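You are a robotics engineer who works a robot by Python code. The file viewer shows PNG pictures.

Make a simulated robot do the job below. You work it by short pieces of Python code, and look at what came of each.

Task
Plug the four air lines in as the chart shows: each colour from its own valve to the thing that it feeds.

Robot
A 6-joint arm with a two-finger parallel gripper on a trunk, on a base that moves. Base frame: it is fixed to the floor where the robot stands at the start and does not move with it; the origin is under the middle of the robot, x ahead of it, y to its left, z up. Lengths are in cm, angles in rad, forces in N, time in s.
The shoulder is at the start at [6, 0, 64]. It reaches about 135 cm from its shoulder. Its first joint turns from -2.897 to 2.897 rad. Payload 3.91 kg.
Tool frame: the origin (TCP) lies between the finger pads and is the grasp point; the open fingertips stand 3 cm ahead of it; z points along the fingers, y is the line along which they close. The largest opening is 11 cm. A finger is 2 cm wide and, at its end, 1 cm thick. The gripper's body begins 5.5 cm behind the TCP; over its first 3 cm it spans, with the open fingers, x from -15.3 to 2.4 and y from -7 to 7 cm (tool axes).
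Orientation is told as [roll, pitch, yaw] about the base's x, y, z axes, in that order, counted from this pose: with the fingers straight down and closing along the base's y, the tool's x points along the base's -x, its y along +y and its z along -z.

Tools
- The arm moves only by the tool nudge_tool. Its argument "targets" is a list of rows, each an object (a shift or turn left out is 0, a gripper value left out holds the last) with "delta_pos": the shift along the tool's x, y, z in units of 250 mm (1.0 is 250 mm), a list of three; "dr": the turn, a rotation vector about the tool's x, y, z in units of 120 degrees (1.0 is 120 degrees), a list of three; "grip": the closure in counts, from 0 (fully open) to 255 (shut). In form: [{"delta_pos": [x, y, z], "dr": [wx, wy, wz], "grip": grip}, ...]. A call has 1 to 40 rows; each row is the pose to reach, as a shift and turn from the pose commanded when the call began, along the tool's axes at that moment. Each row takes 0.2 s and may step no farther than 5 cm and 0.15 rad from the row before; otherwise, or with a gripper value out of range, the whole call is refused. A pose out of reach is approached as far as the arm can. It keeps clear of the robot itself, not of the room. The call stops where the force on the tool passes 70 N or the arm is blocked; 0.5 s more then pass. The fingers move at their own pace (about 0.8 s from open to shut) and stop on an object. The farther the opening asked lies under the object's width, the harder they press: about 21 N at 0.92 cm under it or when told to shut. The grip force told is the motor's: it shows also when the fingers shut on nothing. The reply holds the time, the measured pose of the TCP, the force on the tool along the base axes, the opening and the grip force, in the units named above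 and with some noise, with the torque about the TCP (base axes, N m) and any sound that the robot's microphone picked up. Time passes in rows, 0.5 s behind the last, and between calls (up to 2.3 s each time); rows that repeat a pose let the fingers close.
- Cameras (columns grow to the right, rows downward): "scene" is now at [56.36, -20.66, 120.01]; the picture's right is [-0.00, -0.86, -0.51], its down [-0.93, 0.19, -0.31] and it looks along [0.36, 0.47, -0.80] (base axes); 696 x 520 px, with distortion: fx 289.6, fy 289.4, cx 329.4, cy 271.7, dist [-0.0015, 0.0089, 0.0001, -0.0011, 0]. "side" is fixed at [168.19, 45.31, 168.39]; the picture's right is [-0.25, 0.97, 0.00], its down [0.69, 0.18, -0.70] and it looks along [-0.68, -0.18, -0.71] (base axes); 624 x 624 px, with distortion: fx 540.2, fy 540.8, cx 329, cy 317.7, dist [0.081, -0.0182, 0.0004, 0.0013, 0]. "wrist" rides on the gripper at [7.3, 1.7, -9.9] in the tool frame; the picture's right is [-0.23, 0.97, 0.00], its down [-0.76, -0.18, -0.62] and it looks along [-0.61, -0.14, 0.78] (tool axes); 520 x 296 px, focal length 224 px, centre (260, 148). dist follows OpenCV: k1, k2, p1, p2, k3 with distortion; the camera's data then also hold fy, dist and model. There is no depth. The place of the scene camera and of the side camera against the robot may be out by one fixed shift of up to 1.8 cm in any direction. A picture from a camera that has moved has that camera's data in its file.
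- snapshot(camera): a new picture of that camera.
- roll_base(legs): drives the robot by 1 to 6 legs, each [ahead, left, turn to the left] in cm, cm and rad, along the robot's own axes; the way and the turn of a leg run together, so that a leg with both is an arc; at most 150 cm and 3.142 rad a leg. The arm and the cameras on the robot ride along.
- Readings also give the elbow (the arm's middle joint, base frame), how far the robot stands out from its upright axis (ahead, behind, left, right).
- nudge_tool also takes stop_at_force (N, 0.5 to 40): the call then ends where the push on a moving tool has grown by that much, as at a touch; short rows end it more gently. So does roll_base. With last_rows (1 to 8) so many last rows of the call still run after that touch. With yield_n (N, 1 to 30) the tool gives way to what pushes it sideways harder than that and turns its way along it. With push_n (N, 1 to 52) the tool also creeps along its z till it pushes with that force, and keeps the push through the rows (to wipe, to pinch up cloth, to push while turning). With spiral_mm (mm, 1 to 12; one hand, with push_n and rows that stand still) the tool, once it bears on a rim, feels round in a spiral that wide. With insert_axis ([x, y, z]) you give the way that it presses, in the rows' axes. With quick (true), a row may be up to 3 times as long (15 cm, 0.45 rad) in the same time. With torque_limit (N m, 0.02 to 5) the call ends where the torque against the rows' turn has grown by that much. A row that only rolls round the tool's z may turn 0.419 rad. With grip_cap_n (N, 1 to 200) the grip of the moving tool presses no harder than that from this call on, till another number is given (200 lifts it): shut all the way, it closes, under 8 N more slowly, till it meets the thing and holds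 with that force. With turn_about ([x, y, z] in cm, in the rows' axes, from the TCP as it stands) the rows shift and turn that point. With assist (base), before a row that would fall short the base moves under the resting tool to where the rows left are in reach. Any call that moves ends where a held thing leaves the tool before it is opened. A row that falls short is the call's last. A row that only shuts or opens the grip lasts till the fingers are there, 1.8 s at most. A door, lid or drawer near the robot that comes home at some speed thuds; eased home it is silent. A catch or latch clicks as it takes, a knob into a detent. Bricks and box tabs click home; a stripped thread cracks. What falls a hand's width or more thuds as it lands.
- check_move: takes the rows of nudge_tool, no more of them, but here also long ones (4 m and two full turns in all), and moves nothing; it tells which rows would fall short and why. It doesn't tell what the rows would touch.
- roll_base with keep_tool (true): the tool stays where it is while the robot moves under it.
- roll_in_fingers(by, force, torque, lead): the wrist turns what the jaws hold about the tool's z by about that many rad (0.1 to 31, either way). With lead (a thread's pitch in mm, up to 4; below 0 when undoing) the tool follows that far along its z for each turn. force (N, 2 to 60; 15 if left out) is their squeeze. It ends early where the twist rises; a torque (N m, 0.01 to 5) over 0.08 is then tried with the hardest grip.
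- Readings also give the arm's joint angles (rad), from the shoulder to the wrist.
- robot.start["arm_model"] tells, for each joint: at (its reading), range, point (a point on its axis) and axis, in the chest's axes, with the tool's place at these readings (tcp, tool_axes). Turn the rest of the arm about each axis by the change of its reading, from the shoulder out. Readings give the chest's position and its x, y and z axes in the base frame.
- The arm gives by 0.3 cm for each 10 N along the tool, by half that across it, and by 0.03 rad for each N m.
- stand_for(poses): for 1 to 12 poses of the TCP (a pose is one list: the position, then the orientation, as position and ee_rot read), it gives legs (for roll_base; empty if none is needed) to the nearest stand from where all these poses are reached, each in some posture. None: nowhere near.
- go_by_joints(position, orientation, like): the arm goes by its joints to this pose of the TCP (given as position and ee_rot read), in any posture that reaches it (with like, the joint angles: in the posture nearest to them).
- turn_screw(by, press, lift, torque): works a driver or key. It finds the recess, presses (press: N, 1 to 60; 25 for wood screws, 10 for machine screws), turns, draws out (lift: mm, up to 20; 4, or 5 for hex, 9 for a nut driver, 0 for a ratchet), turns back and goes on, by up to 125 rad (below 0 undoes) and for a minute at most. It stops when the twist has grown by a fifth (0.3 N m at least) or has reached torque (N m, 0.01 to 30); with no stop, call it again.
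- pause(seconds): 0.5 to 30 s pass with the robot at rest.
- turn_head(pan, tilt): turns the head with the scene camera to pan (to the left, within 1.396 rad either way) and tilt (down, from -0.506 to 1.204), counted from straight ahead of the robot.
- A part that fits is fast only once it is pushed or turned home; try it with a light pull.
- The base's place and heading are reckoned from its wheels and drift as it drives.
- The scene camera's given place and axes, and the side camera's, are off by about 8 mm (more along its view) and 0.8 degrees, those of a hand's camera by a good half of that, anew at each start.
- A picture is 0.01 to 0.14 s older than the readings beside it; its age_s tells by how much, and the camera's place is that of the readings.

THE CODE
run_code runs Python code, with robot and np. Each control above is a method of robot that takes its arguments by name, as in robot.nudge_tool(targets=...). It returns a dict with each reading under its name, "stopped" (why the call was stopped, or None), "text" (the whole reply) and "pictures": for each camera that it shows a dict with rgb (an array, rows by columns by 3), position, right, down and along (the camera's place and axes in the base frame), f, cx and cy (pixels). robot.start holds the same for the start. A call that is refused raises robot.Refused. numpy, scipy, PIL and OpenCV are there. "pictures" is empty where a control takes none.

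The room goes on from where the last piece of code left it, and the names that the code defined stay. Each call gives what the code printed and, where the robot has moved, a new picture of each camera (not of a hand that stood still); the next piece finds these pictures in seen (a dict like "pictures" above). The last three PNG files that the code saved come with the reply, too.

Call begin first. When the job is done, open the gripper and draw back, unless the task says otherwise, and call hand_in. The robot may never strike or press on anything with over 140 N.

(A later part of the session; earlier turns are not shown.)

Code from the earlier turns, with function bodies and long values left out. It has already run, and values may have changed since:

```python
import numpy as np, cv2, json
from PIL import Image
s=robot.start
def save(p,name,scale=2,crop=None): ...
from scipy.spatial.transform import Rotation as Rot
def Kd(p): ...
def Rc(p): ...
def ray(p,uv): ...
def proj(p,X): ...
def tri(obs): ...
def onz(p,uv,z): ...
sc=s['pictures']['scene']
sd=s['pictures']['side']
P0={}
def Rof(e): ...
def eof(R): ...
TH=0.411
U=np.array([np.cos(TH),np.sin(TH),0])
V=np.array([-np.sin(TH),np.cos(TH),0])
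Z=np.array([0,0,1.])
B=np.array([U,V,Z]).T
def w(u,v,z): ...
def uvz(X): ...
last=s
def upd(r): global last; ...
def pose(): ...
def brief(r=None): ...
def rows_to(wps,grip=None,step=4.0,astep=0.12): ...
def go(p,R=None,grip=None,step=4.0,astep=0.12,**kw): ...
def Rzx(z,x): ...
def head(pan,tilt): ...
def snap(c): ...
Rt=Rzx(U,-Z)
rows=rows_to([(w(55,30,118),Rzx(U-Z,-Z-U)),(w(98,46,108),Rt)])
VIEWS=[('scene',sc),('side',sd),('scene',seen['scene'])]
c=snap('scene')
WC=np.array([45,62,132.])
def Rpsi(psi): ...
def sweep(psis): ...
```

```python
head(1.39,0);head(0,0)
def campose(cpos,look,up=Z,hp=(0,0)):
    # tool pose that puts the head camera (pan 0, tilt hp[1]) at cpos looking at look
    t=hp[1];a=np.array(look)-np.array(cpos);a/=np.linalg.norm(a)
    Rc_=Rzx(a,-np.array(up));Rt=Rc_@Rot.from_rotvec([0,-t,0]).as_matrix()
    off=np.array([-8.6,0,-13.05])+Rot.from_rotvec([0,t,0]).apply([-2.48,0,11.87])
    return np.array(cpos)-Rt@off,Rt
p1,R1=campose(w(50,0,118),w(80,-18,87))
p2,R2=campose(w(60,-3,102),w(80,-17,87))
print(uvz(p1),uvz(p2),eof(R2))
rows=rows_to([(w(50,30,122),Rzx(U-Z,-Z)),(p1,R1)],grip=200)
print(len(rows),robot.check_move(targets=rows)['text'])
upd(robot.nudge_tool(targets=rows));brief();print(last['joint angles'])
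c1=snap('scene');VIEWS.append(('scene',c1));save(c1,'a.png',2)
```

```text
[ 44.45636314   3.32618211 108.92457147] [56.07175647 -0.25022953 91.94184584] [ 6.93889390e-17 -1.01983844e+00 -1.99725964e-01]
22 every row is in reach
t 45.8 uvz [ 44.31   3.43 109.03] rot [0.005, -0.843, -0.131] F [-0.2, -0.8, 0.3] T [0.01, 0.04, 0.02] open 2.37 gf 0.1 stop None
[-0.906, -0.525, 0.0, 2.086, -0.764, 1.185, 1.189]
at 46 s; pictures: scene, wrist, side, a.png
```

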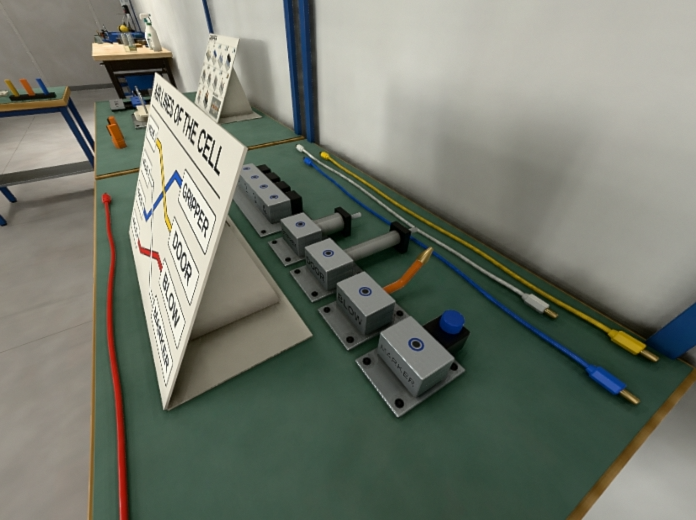

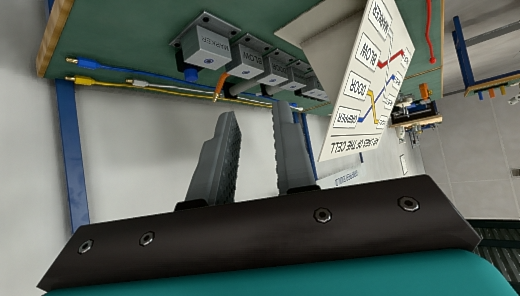

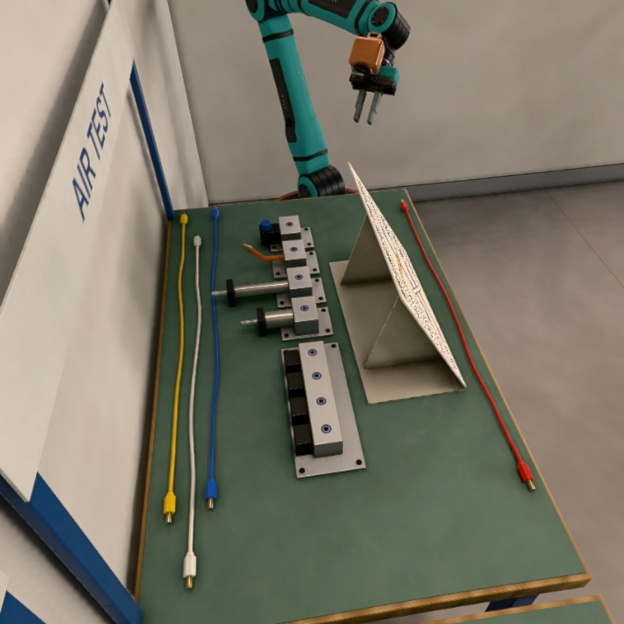

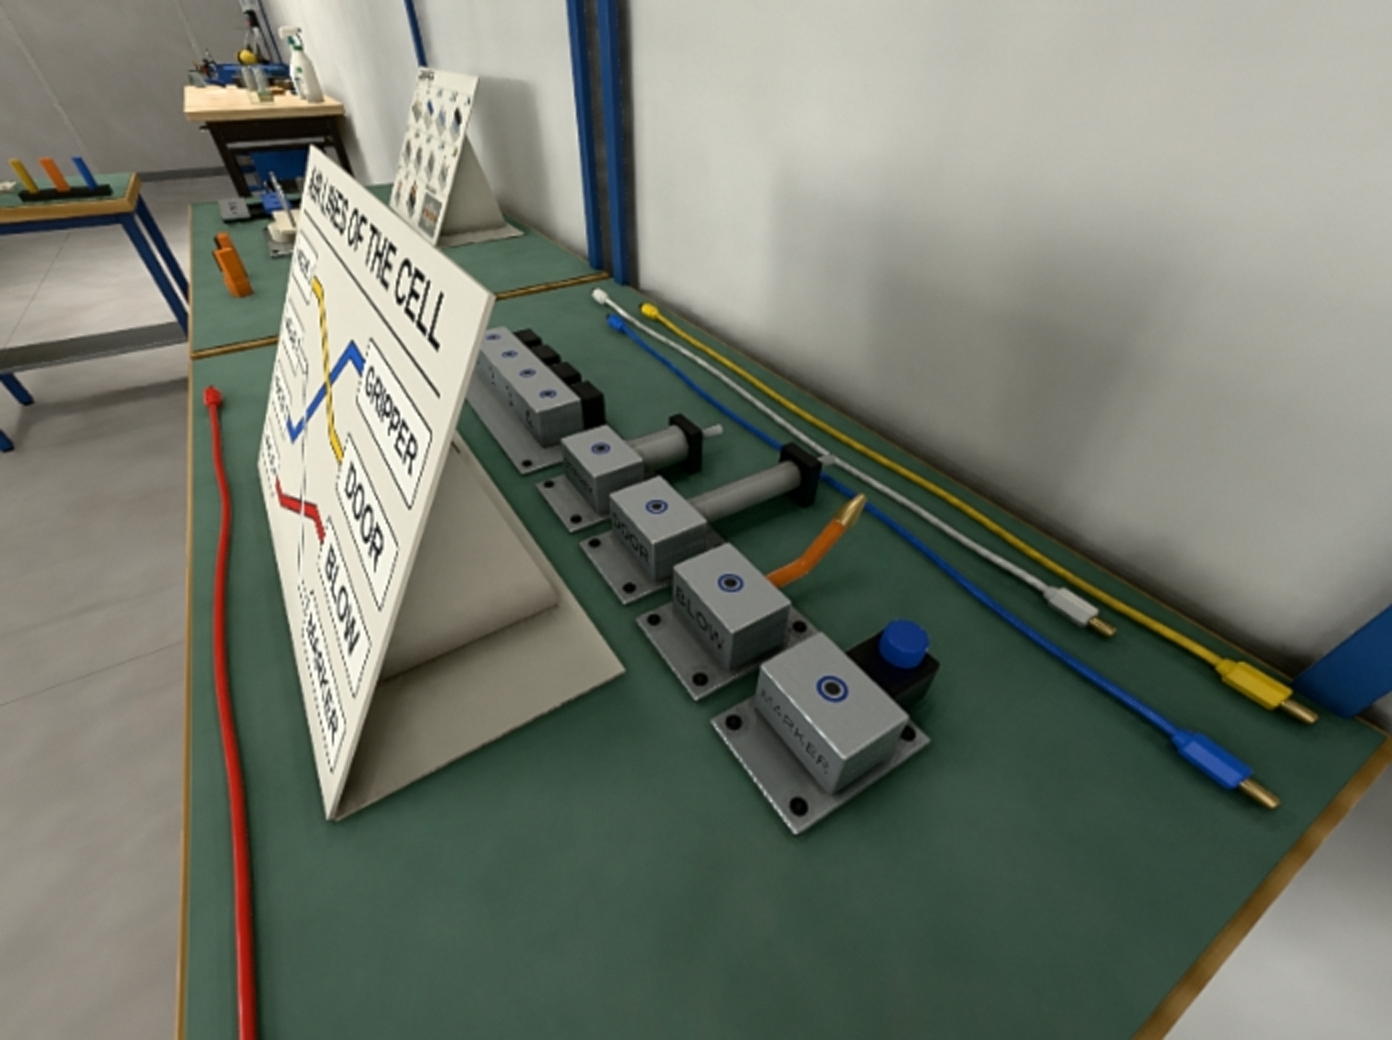

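```python
AM=s['arm_model'];AQ=np.array(AM['at']);APT=np.array(AM['point']);AAX=np.array(AM['axis']);RNG=np.array(AM['range'])
JI=[0,1,3,4,5,6]
def fk(q,chest=None):
    cp,cR=chest or (np.array(last['chest position']),np.array(last['chest axes']).T)
    R=np.eye(3);t=np.zeros(3);pts=[];axs=[]
    for i in JI:
        pts.append(R@APT[i]+t);axs.append(R@AAX[i])
        Ri=Rot.from_rotvec(AAX[i]/np.linalg.norm(AAX[i])*(q[i]-AQ[i])).as_matrix()
        t=t+R@(APT[i]-Ri@APT[i]);R=R@Ri
    p=R@np.array(AM['tcp'])+t;Rt=R@np.array(AM['tool_axes']).T
    return cp+cR@p,cR@Rt,cp+np.array(pts)@cR.T,np.array(axs)@cR.T
def ik(p,R,q0,chest=None):
    q=np.array(q0,float)
    for it in range(60):
        pp,RR,pts,axs=fk(q,chest)
        e=np.r_[p-pp,30*Rot.from_matrix(R@RR.T).as_rotvec()]
        if np.linalg.norm(e)<0.02:break
        J=np.array([np.r_[np.cross(a,pp-c),30*a] for a,c in zip(axs,pts)]).T
        d=J.T@np.linalg.solve(J@J.T+0.5*np.eye(6),e);d*=min(1,0.3/np.abs(d).max())
        q[JI]+=d
    return q,np.linalg.norm(e)
print(fk(last['joint angles'])[0],last['position'],fk(last['joint angles'])[2][2],last['elbow'])
ORG=np.zeros(3)
def setframe(th,org):
    global TH,U,V,B,ORG
    TH=th;U=np.array([np.cos(TH),np.sin(TH),0]);V=np.array([-np.sin(TH),np.cos(TH),0]);B=np.array([U,V,Z]).T;ORG=np.array(org,float)
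def w(u,v,z): return B@np.array([u,v,z],float)+ORG
def uvz(X): return (np.array(X)-ORG)@B
def dbox(P,lo,hi):
    d=np.maximum(np.array(lo)-P,P-np.array(hi));return np.linalg.norm(np.maximum(d,0),axis=1)+np.minimum(d.max(1),0)
def dchart(P):
    a=np.array([10.,84.2]);b=np.array([-5.8,110.7]);L=np.linalg.norm(b-a);e=(b-a)/L;n=np.array([e[1],-e[0]])
    Q=np.c_[P[:,0],(P[:,1:]-a)@e,(P[:,1:]-a)@n]
    d=dbox(Q,[71.5,0,-.3],[114,L,.3])
    # gussets
    for ug in(81,104.5):
        m=np.array([-.94,.34]);dd=np.c_[np.abs(P[:,0]-ug),(P[:,1:]-np.array([-9,84.2]))@m,Q[:,2]]
        d=np.minimum(d,np.linalg.norm(np.maximum(dd,0),axis=1))
    return d
BOX={'table':([41.5,-49,80],[260,17,84.2]),'wall':([-100,-70,0],[400,-50.5,300]),'sign':([43,-50,123],[149,-46.5,137]),'post':([43.5,-50,84],[48,-46.5,130]),'post2':([144,-50,84],[160,-46.5,130]),
'cons':([58.5,-20.5,84],[95,-16,89.1]),'valves':([101,-24.5,84],[125,-16,89.1]),'knob':([59.5,-26,84],[63.5,-20,90.2]),'nozzle':([70.8,-30.7,84],[72.4,-20,92]),'long':([80,-36,84],[83.3,-20,88.7]),'short':([90,-29.5,84],[93.5,-20,88.7])}
def env(P):
    P=uvz(P);D={k:dbox(P,*v) for k,v in BOX.items()};D['chart']=dchart(P);return D
def handpts(hp,op):
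    S=[]
    for sy in(-1,1):
        for z in(2.7,1,-1,-3,-5):
            for x in(-.7,.7): S.append(('fing',x,sy*(op/2+.3),z,.3));S.append(('fing',x,sy*(op/2+.7),z,.3))
    for y in(-5,-2.5,0,2.5,5):
        for z in(-7.5,-10.5): S.append(('body',0,y,z,2.5))
    S+=[('body',0,0,-14,4),('body',0,0,-20.5,5.5),('wcam',8.3,1.9,-11.2,2.0),('wcam',5,1,-14,2),('mount',-5.5,0,-13,2.5)]
    Rh=Rot.from_rotvec([-hp[0],0,0]).as_matrix()@Rot.from_rotvec([0,hp[1],0]).as_matrix()
    for a,b,c,r in[(0,0,0,2.5),(-1.7,-2,4.5,2.3),(-1.7,2,4.5,2.3),(-1.7,-2,9.5,2.3),(-1.7,2,9.5,2.3)]:
        S.append(('head',*(np.array([-8.6,0,-13.05])+Rh@np.array([a,b,c])),r))
    return S
def clear(p,R,q,hp=None,op=None,chest=None):
    hp=last['head pan, tilt'] if hp is None else hp;op=last['opening'] if op is None else op
    S=handpts(hp,op);names=[x[0] for x in S];A=np.array([x[1:] for x in S]);P=p+A[:,:3]@R.T;rad=list(A[:,3])
    pts=fk(q,chest)[2];ex=[]
    for t in np.linspace(0,1,13):
        ex.append(pts[1]+(pts[2]-pts[1])*t);names.append('upper');rad.append(7)
        a=pts[2]+(pts[3]-pts[2])*.5;ex.append(a+(pts[4]-a)*t);names.append('fore');rad.append(6)
    P=np.r_[P,ex];rad=np.array(rad);out={}
    for k,d in env(P).items():
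        d=d-rad
        for n,x in zip(names,d): out[(n,k)]=min(out.get((n,k),99),x)
    return out
def plan(wps,hp=None,op=None,q0=None,start=None,chest=None,show=4,quiet=False):
    pp,Rp=start or pose();q=np.array(last['joint angles'] if q0 is None else q0,float);best={};lim=9;err=0;jump=0
    for p,R in wps:
        p=np.array(p,float);R=Rp if R is None else R;rv=Rot.from_matrix(Rp.T@R).as_rotvec()
        n=max(1,int(np.ceil(max(np.linalg.norm(p-pp)/3,np.linalg.norm(rv)/.1))))
        for i in range(1,n+1):
            a=pp+(p-pp)*i/n;Q=Rp@Rot.from_rotvec(rv*i/n).as_matrix()
            qn,e=ik(a,Q,q,chest);jump=max(jump,np.abs(qn-q).max());q=qn;err=max(err,e)
            lim=min(lim,np.minimum(q-RNG[:,0],RNG[:,1]-q)[JI].min())
            for k,d in clear(a,Q,q,hp,op,chest).items(): best[k]=min(best.get(k,99),d)
        pp,Rp=p,R
    o=sorted(best.items(),key=lambda x:x[1])
    if not quiet: print(' plan: lim %.2f err %.2f jump %.2f'%(lim,err,jump),[(a+'-'+b,round(float(d),1)) for (a,b),d in o[:show]],'q',q.round(2))
    return dict(q=q,lim=lim,err=err,jump=jump,min=o[0][1],o=o,end=(pp,Rp))
def Rty(tilt,az,roll=0):
    # tool z leans by tilt (deg) from down toward azimuth az (deg, bench frame); tilt>0: wrist camera underneath
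    a=np.radians(az);t=np.radians(tilt);h=np.cos(a)*U+np.sin(a)*V
    R=Rzx(np.sin(t)*h-np.cos(t)*Z,-np.cos(t)*h-np.sin(t)*Z)
    return R@Rot.from_rotvec([0,0,np.radians(roll)]).as_matrix()
SV=[(w(56,-14,101),Rty(20,-15)),(w(60,-18,98),Rty(0,0)),(w(72,-20,99),Rty(0,-10)),(w(80,-21,98),Rty(20,0)),(w(70,-20,98),Rty(-25,0)),(w(64,-23,100),Rty(-15,-60)),(w(62,-22,100),Rty(0,-90)),(w(60,-20,100),Rty(-10,45)),(w(56,-22,96),Rty(30,25))]
st=None;q=None
for x in SV:
    o=plan([x],q0=q,start=st,op=11);st=o['end'];q=o['q']
```

```text
[ 38.94980055  20.82498202 109.16476582] [39.25, 20.85, 109.03] [ -9.95868439 -20.27952484 117.62174924] [-10.12, -20.47, 117.65]
 plan: lim 0.48 err 0.00 jump 0.16 [('head-chart', 8.4), ('fing-knob', 8.9), ('fing-cons', 9.6), ('fing-table', 13.7)] q [-0.19 -0.25  0.    1.94 -0.02  1.09  0.05]
 plan: lim 0.61 err 0.00 jump 0.08 [('fing-knob', 4.8), ('fing-cons', 6.7), ('head-nozzle', 7.3), ('head-chart', 7.8)] q [-0.13 -0.04  0.    1.79  0.    1.4  -0.28]
 plan: lim 0.56 err 0.00 jump 0.05 [('fing-nozzle', 4.0), ('fing-knob', 5.0), ('body-chart', 6.3), ('fing-cons', 6.9)] q [-0.15  0.16  0.    1.54  0.    1.44 -0.08]
 plan: lim 0.65 err 0.00 jump 0.09 [('fing-nozzle', 3.7), ('fing-cons', 5.9), ('fing-long', 6.2), ('body-chart', 6.8)] q [-0.14  0.18  0.    1.55  0.1   1.07 -0.3 ]
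 plan: lim 0.16 err 0.00 jump 0.11 [('fing-nozzle', 2.9), ('head-cons', 5.5), ('head-long', 5.9), ('fing-cons', 5.9)] q [-0.18  0.27  0.    1.44 -0.1   1.85 -0.24]
 plan: lim 0.16 err 0.00 jump 0.08 [('fing-nozzle', 3.9), ('head-nozzle', 5.1), ('head-cons', 5.8), ('fing-knob', 5.8)] q [-0.02  0.11  0.    1.59  0.16  1.65  0.65]
 plan: lim 0.40 err 0.00 jump 0.10 [('fing-nozzle', 5.1), ('fing-knob', 6.8), ('head-nozzle', 7.0), ('fing-cons', 7.7)] q [-0.08  0.01  0.    1.7   0.    1.44  1.24]
 plan: lim 0.47 err 0.01 jump 0.10 [('head-chart', 5.0), ('fing-nozzle', 5.6), ('fing-knob', 6.8), ('fing-cons', 7.5)] q [-0.15 -0.01  0.    1.72 -0.15  1.52 -1.03]
 plan: lim 0.55 err 0.00 jump 0.10 [('fing-knob', 3.0), ('fing-cons', 5.6), ('head-chart', 5.9), ('fing-nozzle', 8.0)] q [ 0.11 -0.18  0.    2.01  0.49  1.05 -1.15]
at 46 s; pictures: none, as the robot has not moved
```

```python
SUR=[]
def rec():
    a=robot.snapshot(camera='wrist');b=robot.snapshot(camera='scene')
    d=dict(wrist=a['pictures']['wrist'],scene=b['pictures']['scene'],pose=pose(),hp=last['head pan, tilt']);return d
for x in SV:
    r=go(x[0],x[1],grip=0);brief()
    if r['stopped']:break
    SUR.append(rec())
print(robot.snapshot(camera='wrist')['text'])
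def mosaic(ims,n,name,scale=1):
    ims=[np.ascontiguousarray(i) for i in ims]
    while len(ims)%n: ims.append(np.zeros_like(ims[0]))
    save(np.vstack([np.hstack(ims[i:i+n]) for i in range(0,len(ims),n)]),name,scale)
mosaic([d['wrist']['rgb'] for d in SUR],3,'a.png');mosaic([d['scene']['rgb'] for d in SUR],3,'b.png',0.75)
```

```text
t 47.6 uvz [ 56.41 -13.85 101.3 ] rot [-0.005, -0.351, 0.15] F [-0.1, -0.2, -0.5] T [0.01, 0.01, 0.0] open 10.99 gf 0.1 stop None
t 49.7 uvz [ 59.49 -17.95  97.86] rot [0.007, 0.006, 0.413] F [-0.3, 0.1, 0.6] T [-0.03, -0.01, -0.03] open 10.99 gf 0.0 stop None
t 51.0 uvz [ 71.95 -19.87  98.83] rot [-0.001, -0.004, 0.236] F [0.5, 0.5, 0.2] T [0.01, -0.02, -0.01] open 10.99 gf 0.1 stop None
t 52.3 uvz [ 80.02 -21.09  98.09] rot [-0.003, -0.343, 0.411] F [-0.2, 0.1, 0.2] T [0.0, 0.0, -0.02] open 10.99 gf 0.0 stop None
t 54.2 uvz [ 70.02 -20.1   97.88] rot [-0.002, 0.429, 0.407] F [0.1, 1.5, 0.3] T [-0.01, 0.02, 0.02] open 10.99 gf 0.0 stop None
t 56.3 uvz [ 63.92 -23.19 100.04] rot [0.001, 0.27, -0.629] F [0.0, -0.4, 1.0] T [0.0, 0.0, -0.02] open 10.99 gf 0.0 stop None
t 57.8 uvz [ 62.21 -21.93 100.07] rot [0.001, -0.003, -1.168] F [-0.3, 0.1, -0.1] T [-0.03, 0.0, -0.04] open 10.99 gf 0.0 stop None
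t 62.3 uvz [ 59.9  -19.88 100.01] rot [-0.005, 0.178, 1.199] F [0.0, -0.3, 0.0] T [0.01, -0.01, -0.02] open 10.99 gf 0.1 stop None
t 64.4 uvz [ 55.99 -22.18  95.9 ] rot [0.003, -0.525, 0.847] F [-0.3, 0.3, 0.6] T [0.0, 0.0, 0.01] open 10.99 gf 0.0 stop None
taken
at 64 s; pictures: scene, wrist, side, a.png, b.png
```

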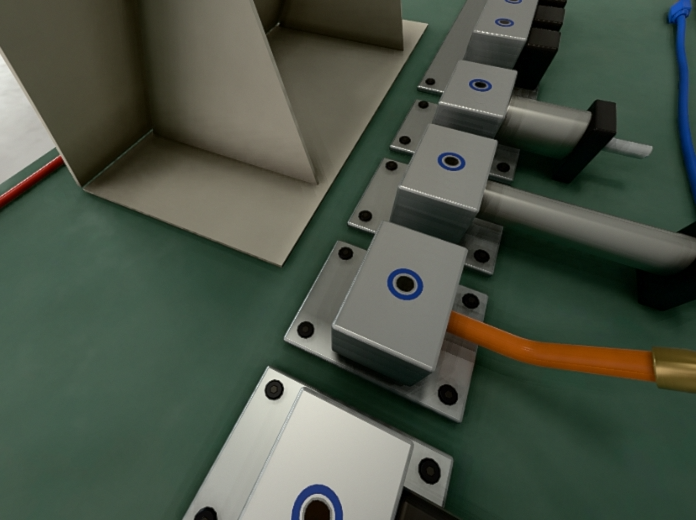

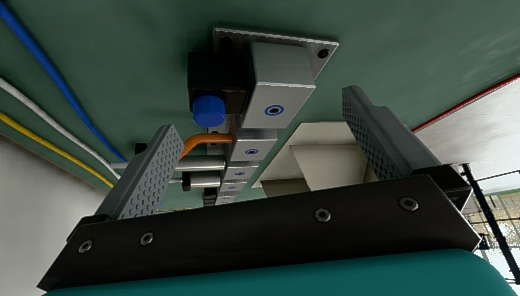

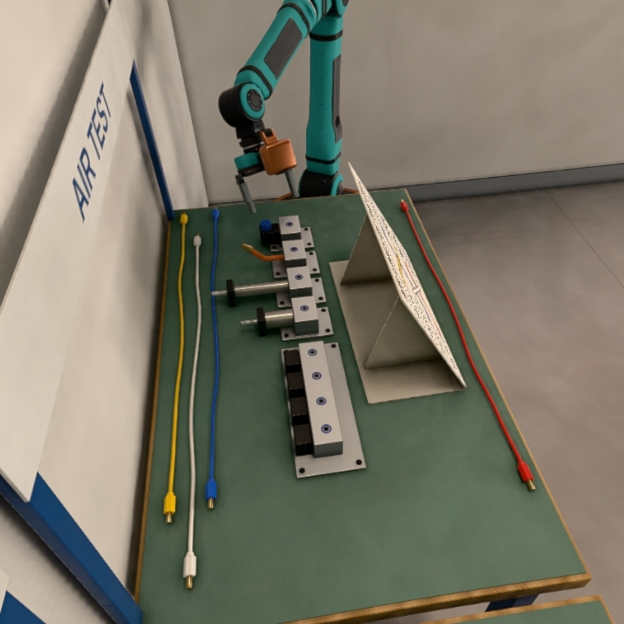

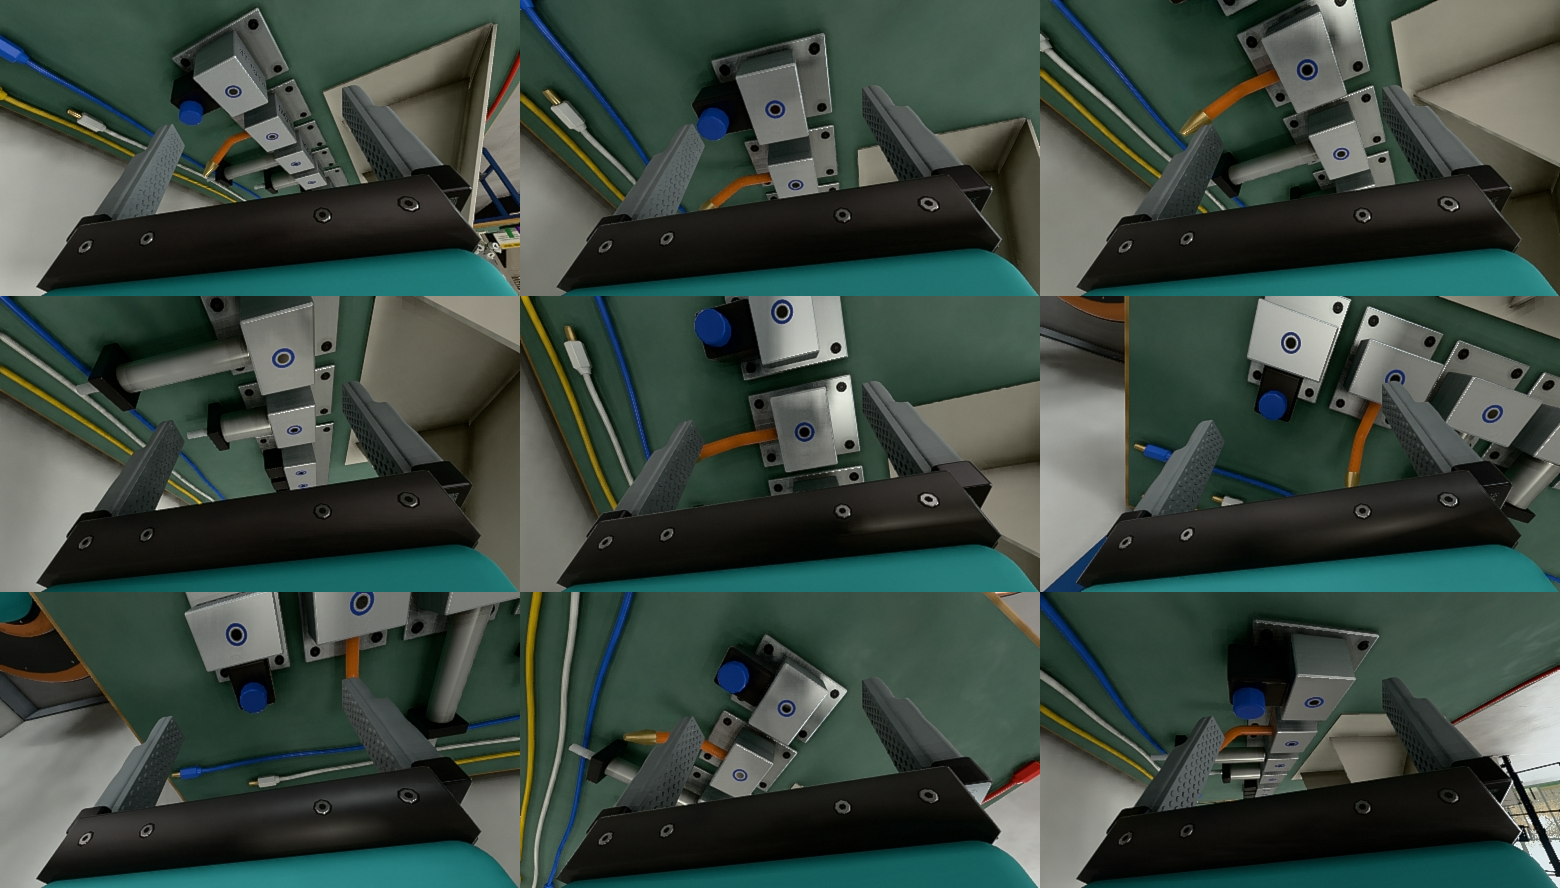

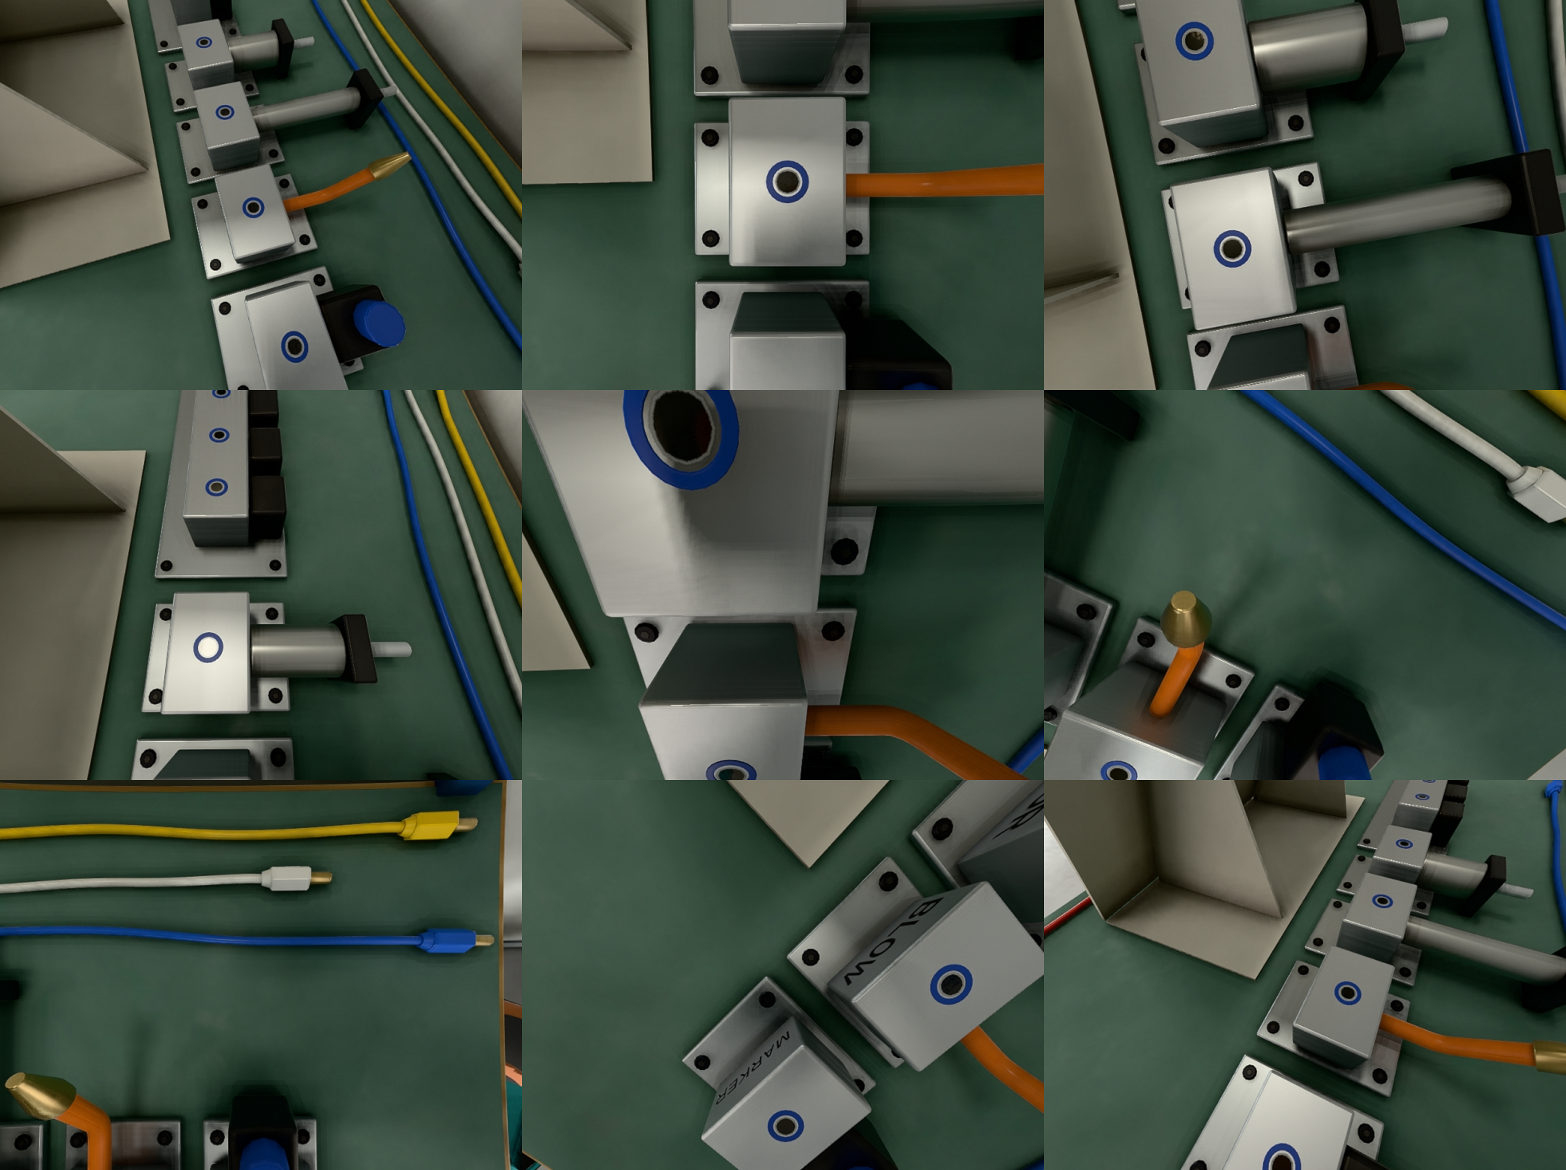

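```python
from scipy.optimize import least_squares
PN=['reg','noz','long','short','v_a','v_b','v_c','v_d']
def rect(p,c,half=2.0,res=0.025,e1=None,e2=None):
    e1=U if e1 is None else e1;e2=V if e2 is None else e2
    g=np.arange(-half,half+1e-6,res);gu,gv=np.meshgrid(g,-g)
    X=c+gu[...,None]*e1+gv[...,None]*e2
    uv=proj(p,X.reshape(-1,3)).reshape(len(g),len(g),2).astype(np.float32)
    return cv2.remap(np.ascontiguousarray(p['rgb']),uv[...,0],uv[...,1],cv2.INTER_CUBIC),X
def ring(p,c,half=2.0,res=0.025,r1=0.55,r2=0.82):
    d=(c-p['position']);
    if d@p['along']<0.4*np.linalg.norm(d): return None
    uv=proj(p,c)[0];H,W=p['rgb'].shape[:2]
    if not(8<uv[0]<W-8 and 8<uv[1]<H-8): return None
    im,X=rect(p,c,half,res);f=im.astype(np.float32);b=(f[...,2]-f[...,0])/(f.sum(2)/3+30)
    g=np.arange(-1.05,1.05+1e-6,res);rr=np.hypot(*np.meshgrid(g,g));T=cv2.GaussianBlur(((rr>r1)&(rr<r2)).astype(np.float32),(0,0),2)
    m=cv2.matchTemplate(b,T,cv2.TM_CCOEFF_NORMED);i,j=np.unravel_index(m.argmax(),m.shape);k=len(g)//2
    return dict(X=X[i+k,j+k],uv=proj(p,X[i+k,j+k])[0],score=float(m.max()),im=im,ij=(i+k,j+k))
OBS=[];ims=[]
allv=[('wrist',d['wrist'],n) for n,d in enumerate(SUR)]+[('scene',d['scene'],n) for n,d in enumerate(SUR)]+[('scene',c1,20),('scene',sc,21),('side',sd,22)]
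for cam,p,n in allv:
    for k,name in enumerate(PN):
        r=ring(p,P0[name])
        if r and r['score']>0.7:
            OBS.append((cam,p,n,k,r['uv']));im=r['im'].copy();cv2.circle(im,r['ij'][::-1],33,(255,0,0),1);cv2.putText(im,'%s%d %d %.2f'%(cam[:2],n,k,r['score']),(2,12),0,.45,(255,255,0),1);ims.append(im)
print(len(OBS));mosaic(ims,10,'a.png')
def corr(p,x):
    q=dict(p);R=Rc(p);q['position']=np.array(p['position'])+R@x[:3];R=R@Rot.from_rotvec(x[3:6]).as_matrix();q['right'],q['down'],q['along']=R.T;return q
CI={'wrist':0,'scene':1,'side':2}
def res(x):
    P=x[:24].reshape(8,3);C=x[24:42].reshape(3,6);D=x[42:].reshape(-1,6);o=[]
    for cam,p,n,k,uv in OBS:
        vi=[i for i,a in enumerate(allv) if a[1] is p][0]
        o+=list((proj(corr(p,C[CI[cam]]+D[vi]),P[k])[0]-uv)/0.4)
    o+=list((C/np.array([.6,.6,.9,.015,.015,.015])).ravel());o+=list((D/np.array([.04,.04,.04,.003,.003,.003])).ravel())
    return np.array(o)
x0=np.r_[np.array([P0[n] for n in PN]).ravel(),np.zeros(18+6*len(allv))]
sol=least_squares(res,x0,loss='soft_l1',x_scale='jac')
PP=sol.x[:24].reshape(8,3);CC=sol.x[24:42].reshape(3,6)
print(uvz(PP).round(2));print(CC.round(4));r=res(sol.x);print(np.sqrt(np.mean(r[:2*len(OBS)]**2))*.4,np.sqrt(np.mean(r[-6*len(allv):]**2)))
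cov=np.linalg.inv(sol.jac.T@sol.jac);print(np.sqrt(np.diag(cov))[:42].round(3))
```

```text
9
[[ 61.26 -18.36  89.43]
 [ 71.28 -18.38  89.47]
 [ 82.45 -19.07  88.44]
 [ 74.58 -62.94  92.43]
 [100.78 -17.98  85.23]
 [110.88 -18.45  90.35]
 [116.02 -18.34  89.56]
 [122.14 -18.38  90.14]]
[[-0.      0.      0.      0.      0.     -0.    ]
 [-0.0441  0.0161 -0.1529  0.0004 -0.0015  0.0027]
 [-0.      0.      0.      0.      0.      0.    ]]
0.004469807782870026 0.013207877120484034
Traceback (most recent call last):
  File "code11", line 41, in <module>
    cov=np.linalg.inv(sol.jac.T@sol.jac);print(np.sqrt(np.diag(cov))[:42].round(3))
numpy.linalg.LinAlgError: Singular matrix
at 64 s; pictures: a.png
```

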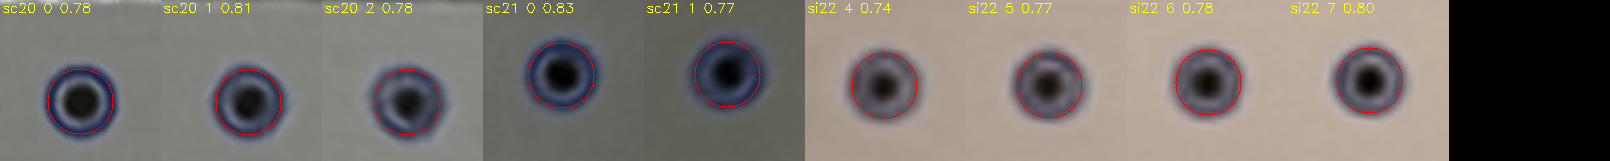

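```python
def detect(Pp,thr=0.62):
    global OBS
    OBS=[];ims=[]
    for cam,p,n in allv:
        pc=corr(p,CCs[CI[cam]])
        for k,name in enumerate(PN):
            r=ring(pc,Pp[k],half=2.4,r1=.63,r2=.92)
            if r and r['score']>thr:
                OBS.append((cam,p,n,k,r['uv']));im=r['im'].copy();cv2.circle(im,r['ij'][::-1],37,(255,0,0),1);cv2.putText(im,'%s%d %d %.2f'%(cam[:2],n,k,r['score']),(2,12),0,.45,(255,255,0),1);ims.append(im)
    print(len(OBS));mosaic(ims,10,'a.png',0.8)
CCs=np.zeros((3,6));Pp=np.array([P0[n] for n in PN])+[0,0,.3]
for it in range(2):
    detect(Pp)
    x0=np.r_[Pp.ravel(),CCs.ravel(),np.zeros(6*len(allv))]
    sol=least_squares(res,x0,loss='soft_l1',x_scale='jac',max_nfev=30)
    Pp=sol.x[:24].reshape(8,3);CCs=sol.x[24:42].reshape(3,6)
    print(uvz(Pp).round(2));print(CCs.round(4));r=res(sol.x);print(np.sqrt(np.mean(r[:2*len(OBS)]**2))*.4,np.sqrt(np.mean(r[-6*len(allv):]**2)))
cov=np.linalg.pinv(sol.jac.T@sol.jac);print(np.sqrt(np.diag(cov))[:42].round(3))
```

```text
40
[[ 61.55 -18.41  89.76]
 [ 71.6  -18.47  89.8 ]
 [ 81.52 -18.53  89.9 ]
 [ 91.55 -18.57  89.93]
 [103.58 -18.65  90.12]
 [110.17 -18.59  89.57]
 [115.74 -18.26  89.5 ]
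 [121.58 -18.51  89.35]]
[[ 5.987e-01 -2.581e-01 -1.428e-01 -2.900e-03 -6.200e-03 -7.000e-04]
 [-2.657e-01 -1.264e-01 -1.069e-01  6.000e-03  3.000e-04  9.100e-03]
 [-3.010e-02 -4.700e-03 -5.000e-04  4.000e-04 -1.900e-03  2.000e-04]]
0.1584868460878473 1.1469558692982698
44
[[ 61.59 -18.38  89.79]
 [ 71.58 -18.44  89.89]
 [ 81.56 -18.5   89.9 ]
 [ 91.56 -18.56  89.94]
 [103.59 -18.64  90.12]
 [110.17 -18.57  89.57]
 [116.11 -18.61  89.61]
 [121.57 -18.49  89.37]]
[[ 6.055e-01 -2.542e-01 -1.448e-01 -3.400e-03 -5.500e-03 -1.000e-04]
 [-2.616e-01 -1.314e-01 -6.850e-02  6.600e-03 -6.000e-04  1.140e-02]
 [-2.200e-02 -1.200e-02  4.200e-03  5.000e-04 -1.800e-03  2.000e-04]]
0.1793179676656542 1.1509102440035122
[0.06  0.087 0.094 0.073 0.092 0.091 0.081 0.099 0.115 0.094 0.11  0.168
 0.246 0.173 0.25  1.201 0.708 0.928 0.103 0.161 0.158 1.157 0.692 0.835
 0.135 0.192 0.12  0.006 0.005 0.005 0.087 0.115 0.107 0.004 0.003 0.003
 0.563 0.598 0.9   0.015 0.007 0.015]
at 64 s; pictures: a.png
```

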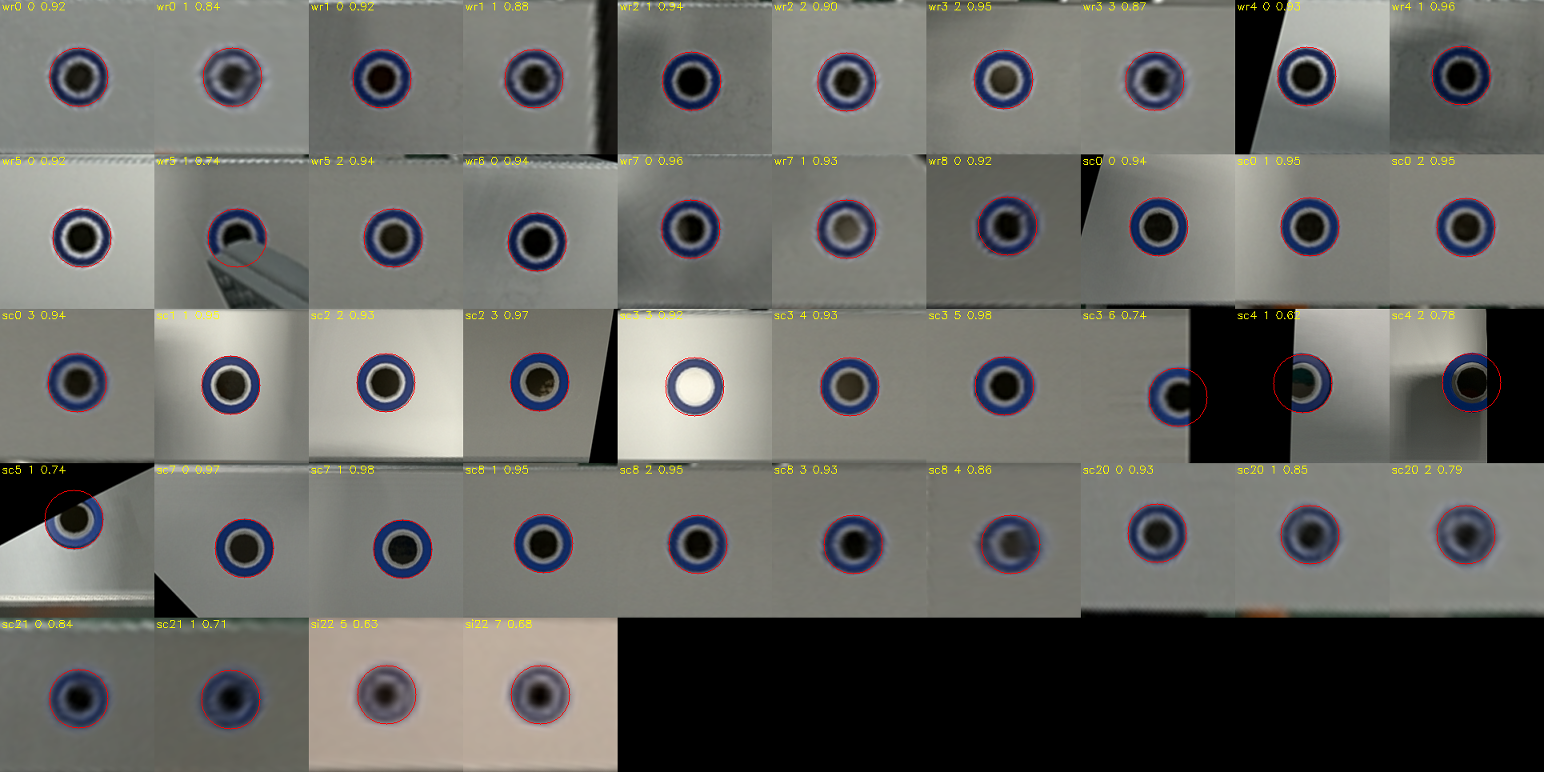

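```python
OBS=[o for o in OBS if not((o[0],o[2],o[3]) in [('wrist',5,1),('scene',3,6),('scene',4,1),('scene',4,2),('scene',5,1)]) and o[0]!='side']
for k,n in enumerate(PN):
    r=ring(sd,Pp[k],half=2.4,r1=.5,r2=.85);OBS.append(('side',sd,22,k,r['uv']))
def rowpts(y):
    d=np.array([np.cos(y[3]),np.sin(y[3]),0]);t=np.r_[0,10,20,30,y[4]+y[5]*np.arange(4)]
    return y[:3]+t[:,None]*d
def res2(x): return res(np.r_[rowpts(x[:6]).ravel(),x[6:]])
x0=np.r_[Pp[0],.405,42,6,CCs.ravel(),np.zeros(6*len(allv))]
sol=least_squares(res2,x0,loss='soft_l1',x_scale='jac',max_nfev=30)
print(sol.x[:6]);Pp=rowpts(sol.x[:6]);CCs=sol.x[6:24].reshape(3,6);print(CCs.round(4))
setframe(sol.x[3],np.zeros(3));print(uvz(Pp).round(2))
# keep bench coordinates so that the marker port is at (61.5,-18.3)
setframe(sol.x[3],Pp[0]-B@np.array([61.5,-18.3,Pp[0][2]]));PORT=uvz(Pp);print(PORT.round(2),ORG)
def cal(p,cam): return corr(p,CCs[CI[cam]])
def draw(p,lines,name,scale=3,crop=None):
    im=p['rgb'];x0=y0=0
    if crop: x0,y0,x1,y1=crop;im=im[y0:y1,x0:x1]
    im=cv2.resize(np.ascontiguousarray(im),None,fx=scale,fy=scale,interpolation=cv2.INTER_CUBIC)
    for L,col in lines:
        uv=(proj(p,L)-[x0,y0]+.5)*scale-.5
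        if len(uv)==1: cv2.drawMarker(im,tuple(uv[0].round().astype(int)),col,cv2.MARKER_CROSS,11,1)
        else: cv2.polylines(im,[(uv*16).round().astype(np.int32)],False,col,1,cv2.LINE_AA,4)
    if name: Image.fromarray(im).save(name)
    return im
d=SUR[6];p,R=d['pose'];L=[]
for sy in(-1,1): L.append((p+np.array([[1,sy*5.5,-4],[1,sy*5.5,3],[-1,sy*5.5,3],[-1,sy*5.5,-4]])@R.T,(255,0,0)))
draw(cal(d['wrist'],'wrist'),L,'a.png',4,(90,60,450,230))
def grid(p,c,half,res,name=None,step=1):
    im,X=rect(p,c,half,res);cu=uvz(c);n=im.shape[0]
    for k in range(int(np.ceil(cu[0]-half)),int(cu[0]+half)+1):
        if k%step==0: j=int(round((k-cu[0]+half)/res));cv2.line(im,(j,0),(j,8),(255,255,0));cv2.line(im,(j,n-8),(j,n),(255,255,0));cv2.putText(im,str(k),(j-8,20),0,.35,(255,255,0),1)
    for k in range(int(np.ceil(cu[1]-half)),int(np.floor(cu[1]+half))+1):
        if k%step==0: i=int(round((cu[1]+half-k)/res));cv2.line(im,(0,i),(8,i),(255,255,0));cv2.line(im,(n-8,i),(n,i),(255,255,0));cv2.putText(im,str(k),(10,i+4),0,.35,(255,255,0),1)
    if name: Image.fromarray(im).save(name)
    return im
mosaic([grid(cal(SUR[6]['scene'],'scene'),w(59,-41.5,85.6),6,.025),grid(cal(SUR[4]['wrist'],'wrist'),w(59,-41.5,85.6),6,.025),grid(cal(sc,'scene'),w(59,-41.5,85.6),6,.025),
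grid(cal(SUR[6]['scene'],'scene'),w(48,-41,85.6),8,1/30),grid(cal(c1,'scene'),w(48,-41,85.6),8,1/30),grid(cal(sc,'scene'),w(48,-41,85.6),8,1/30)],3,'b.png')
```

```text
[63.83509281  7.82244506 89.75809101  0.40569841 42.29762339  5.80801575]
[[ 6.756e-01 -1.444e-01 -4.130e-02  2.800e-03 -5.400e-03 -1.400e-03]
 [-3.408e-01 -2.631e-01  1.200e-03  7.000e-04  1.000e-04  9.500e-03]
 [-1.344e-01 -7.640e-02 -7.910e-02  3.500e-03 -3.000e-04  1.090e-02]]
[[ 61.74 -18.01  89.76]
 [ 71.74 -18.01  89.76]
 [ 81.74 -18.01  89.76]
 [ 91.74 -18.01  89.76]
 [104.04 -18.01  89.76]
 [109.85 -18.01  89.76]
 [115.65 -18.01  89.76]
 [121.46 -18.01  89.76]]
[[ 61.5  -18.3   89.76]
 [ 71.5  -18.3   89.76]
 [ 81.5  -18.3   89.76]
 [ 91.5  -18.3   89.76]
 [103.8  -18.3   89.76]
 [109.61 -18.3   89.76]
 [115.41 -18.3   89.76]
 [121.22 -18.3   89.76]] [0.10494466 0.36535335 0.        ]
at 64 s; pictures: a.png, b.png
```

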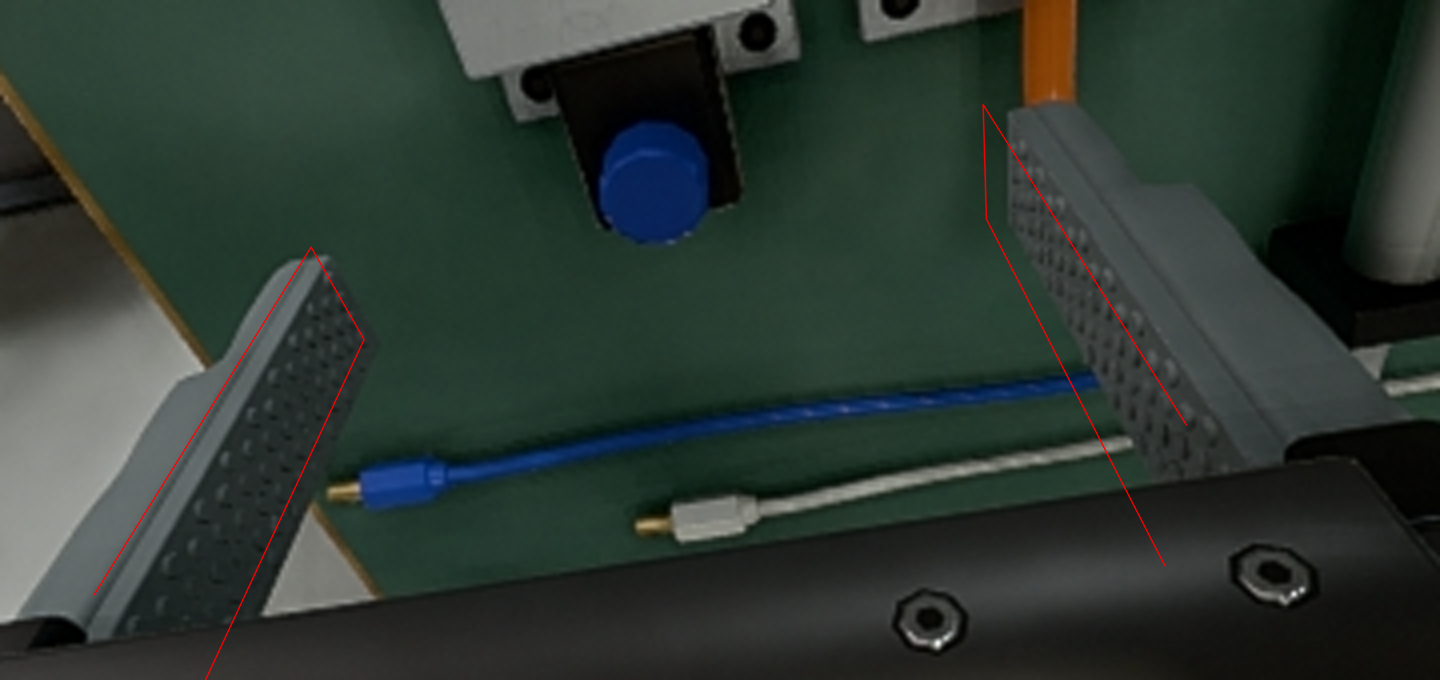

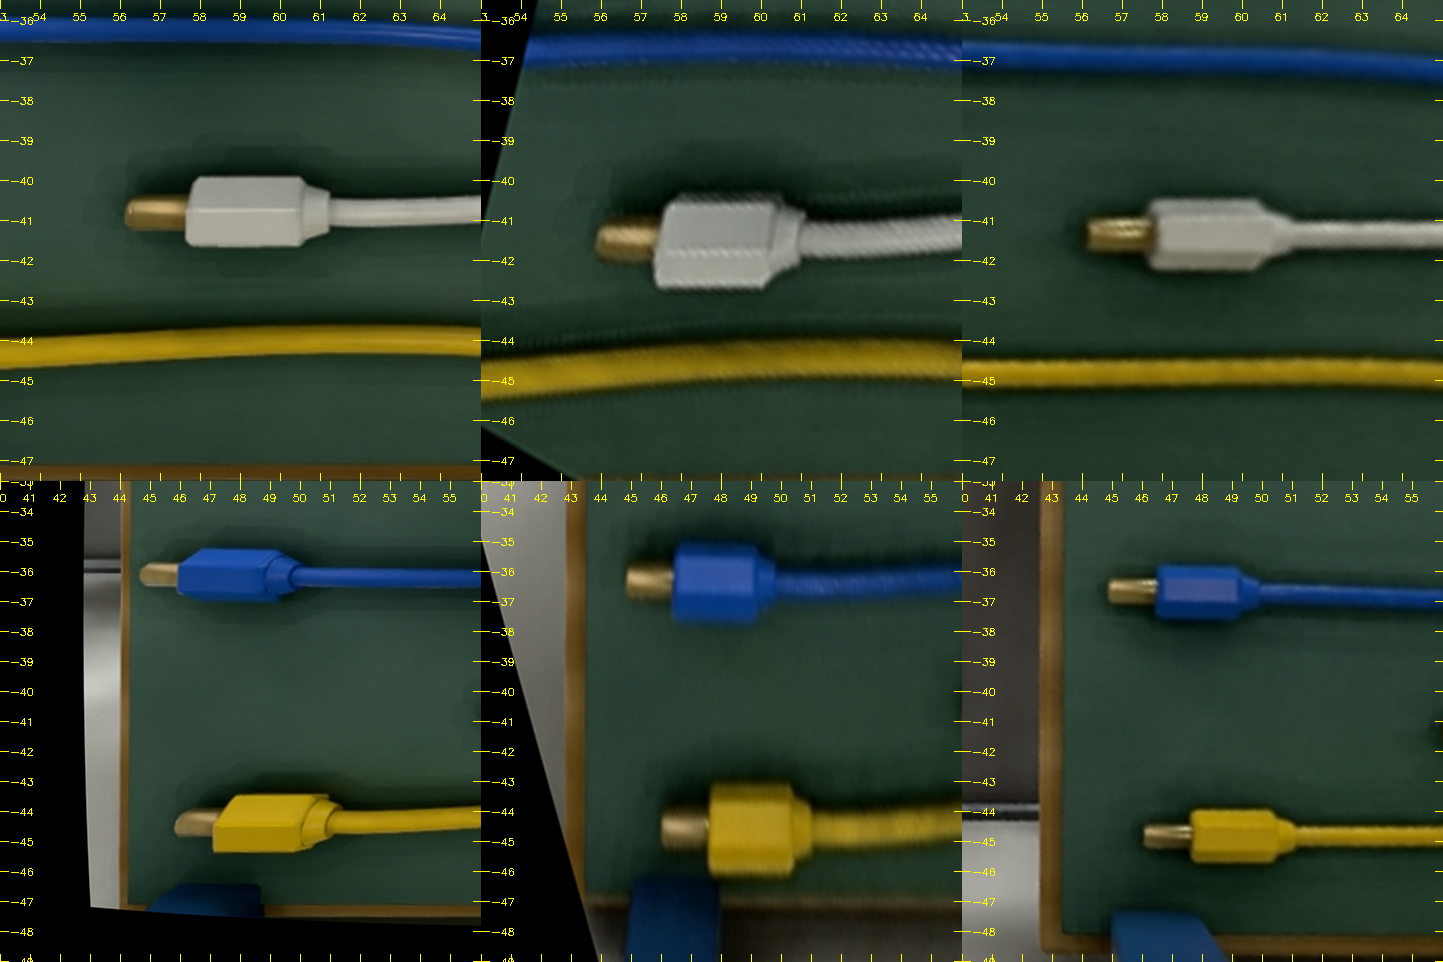

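```python
def intool(p,ps):
    q=dict(p);P,R=ps;q['position']=R.T@(p['position']-P)
    for k in('right','down','along'):q[k]=R.T@p[k]
    return q
WT=[intool(d['wrist'],d['pose']) for d in SUR]
print(np.array([x['position'] for x in WT]).round(3));print(np.array([x['along'] for x in WT]).round(4))
go(w(52,-5,100),Rty(0,0),grip=0);a=snap('wrist');
def grip(g,n=1,**kw): return upd(robot.nudge_tool(targets=[{'grip':int(g)}]*n,**kw))
FO=[(last['opening'],a)]
for g in(128,210):
    grip(g,2);FO.append((last['opening'],snap('wrist')));brief()
save(FO[0][1],'a.png',6,(130,70,390,170));mosaic([FO[1][1]['rgb'][70:170,180:330],FO[2][1]['rgb'][70:170,180:330]],2,'b.png',5)
```

```text
[[  7.361   1.668  -9.828]
 [  7.241   1.588  -9.616]
 [  7.16    1.618  -9.83 ]
 [  7.146   1.493  -9.809]
 [  7.257   1.725  -9.902]
 [  7.134   1.923 -10.08 ]
 [  7.304   1.754  -9.9  ]
 [  7.201   1.592  -9.869]
 [  7.4     1.723  -9.909]]
[[-0.6051 -0.1407  0.7836]
 [-0.6069 -0.1427  0.7819]
 [-0.6082 -0.1428  0.7808]
 [-0.6048 -0.141   0.7838]
 [-0.6071 -0.1413  0.782 ]
 [-0.6078 -0.1419  0.7813]
 [-0.6073 -0.1426  0.7816]
 [-0.6052 -0.142   0.7832]
 [-0.6069 -0.1414  0.7821]]
t 67.1 uvz [52.26 -4.9  99.69] rot [-0.002, 0.004, 0.401] F [-0.2, 0.4, 0.1] T [0.02, 0.02, 0.0] open 5.47 gf 0.1 stop None
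t 68.1 uvz [52.25 -4.9  99.68] rot [-0.003, -0.002, 0.402] F [0.8, 0.2, -0.7] T [-0.01, 0.02, -0.02] open 1.95 gf 0.1 stop None
at 68 s; pictures: scene, wrist, side, a.png, b.png
```

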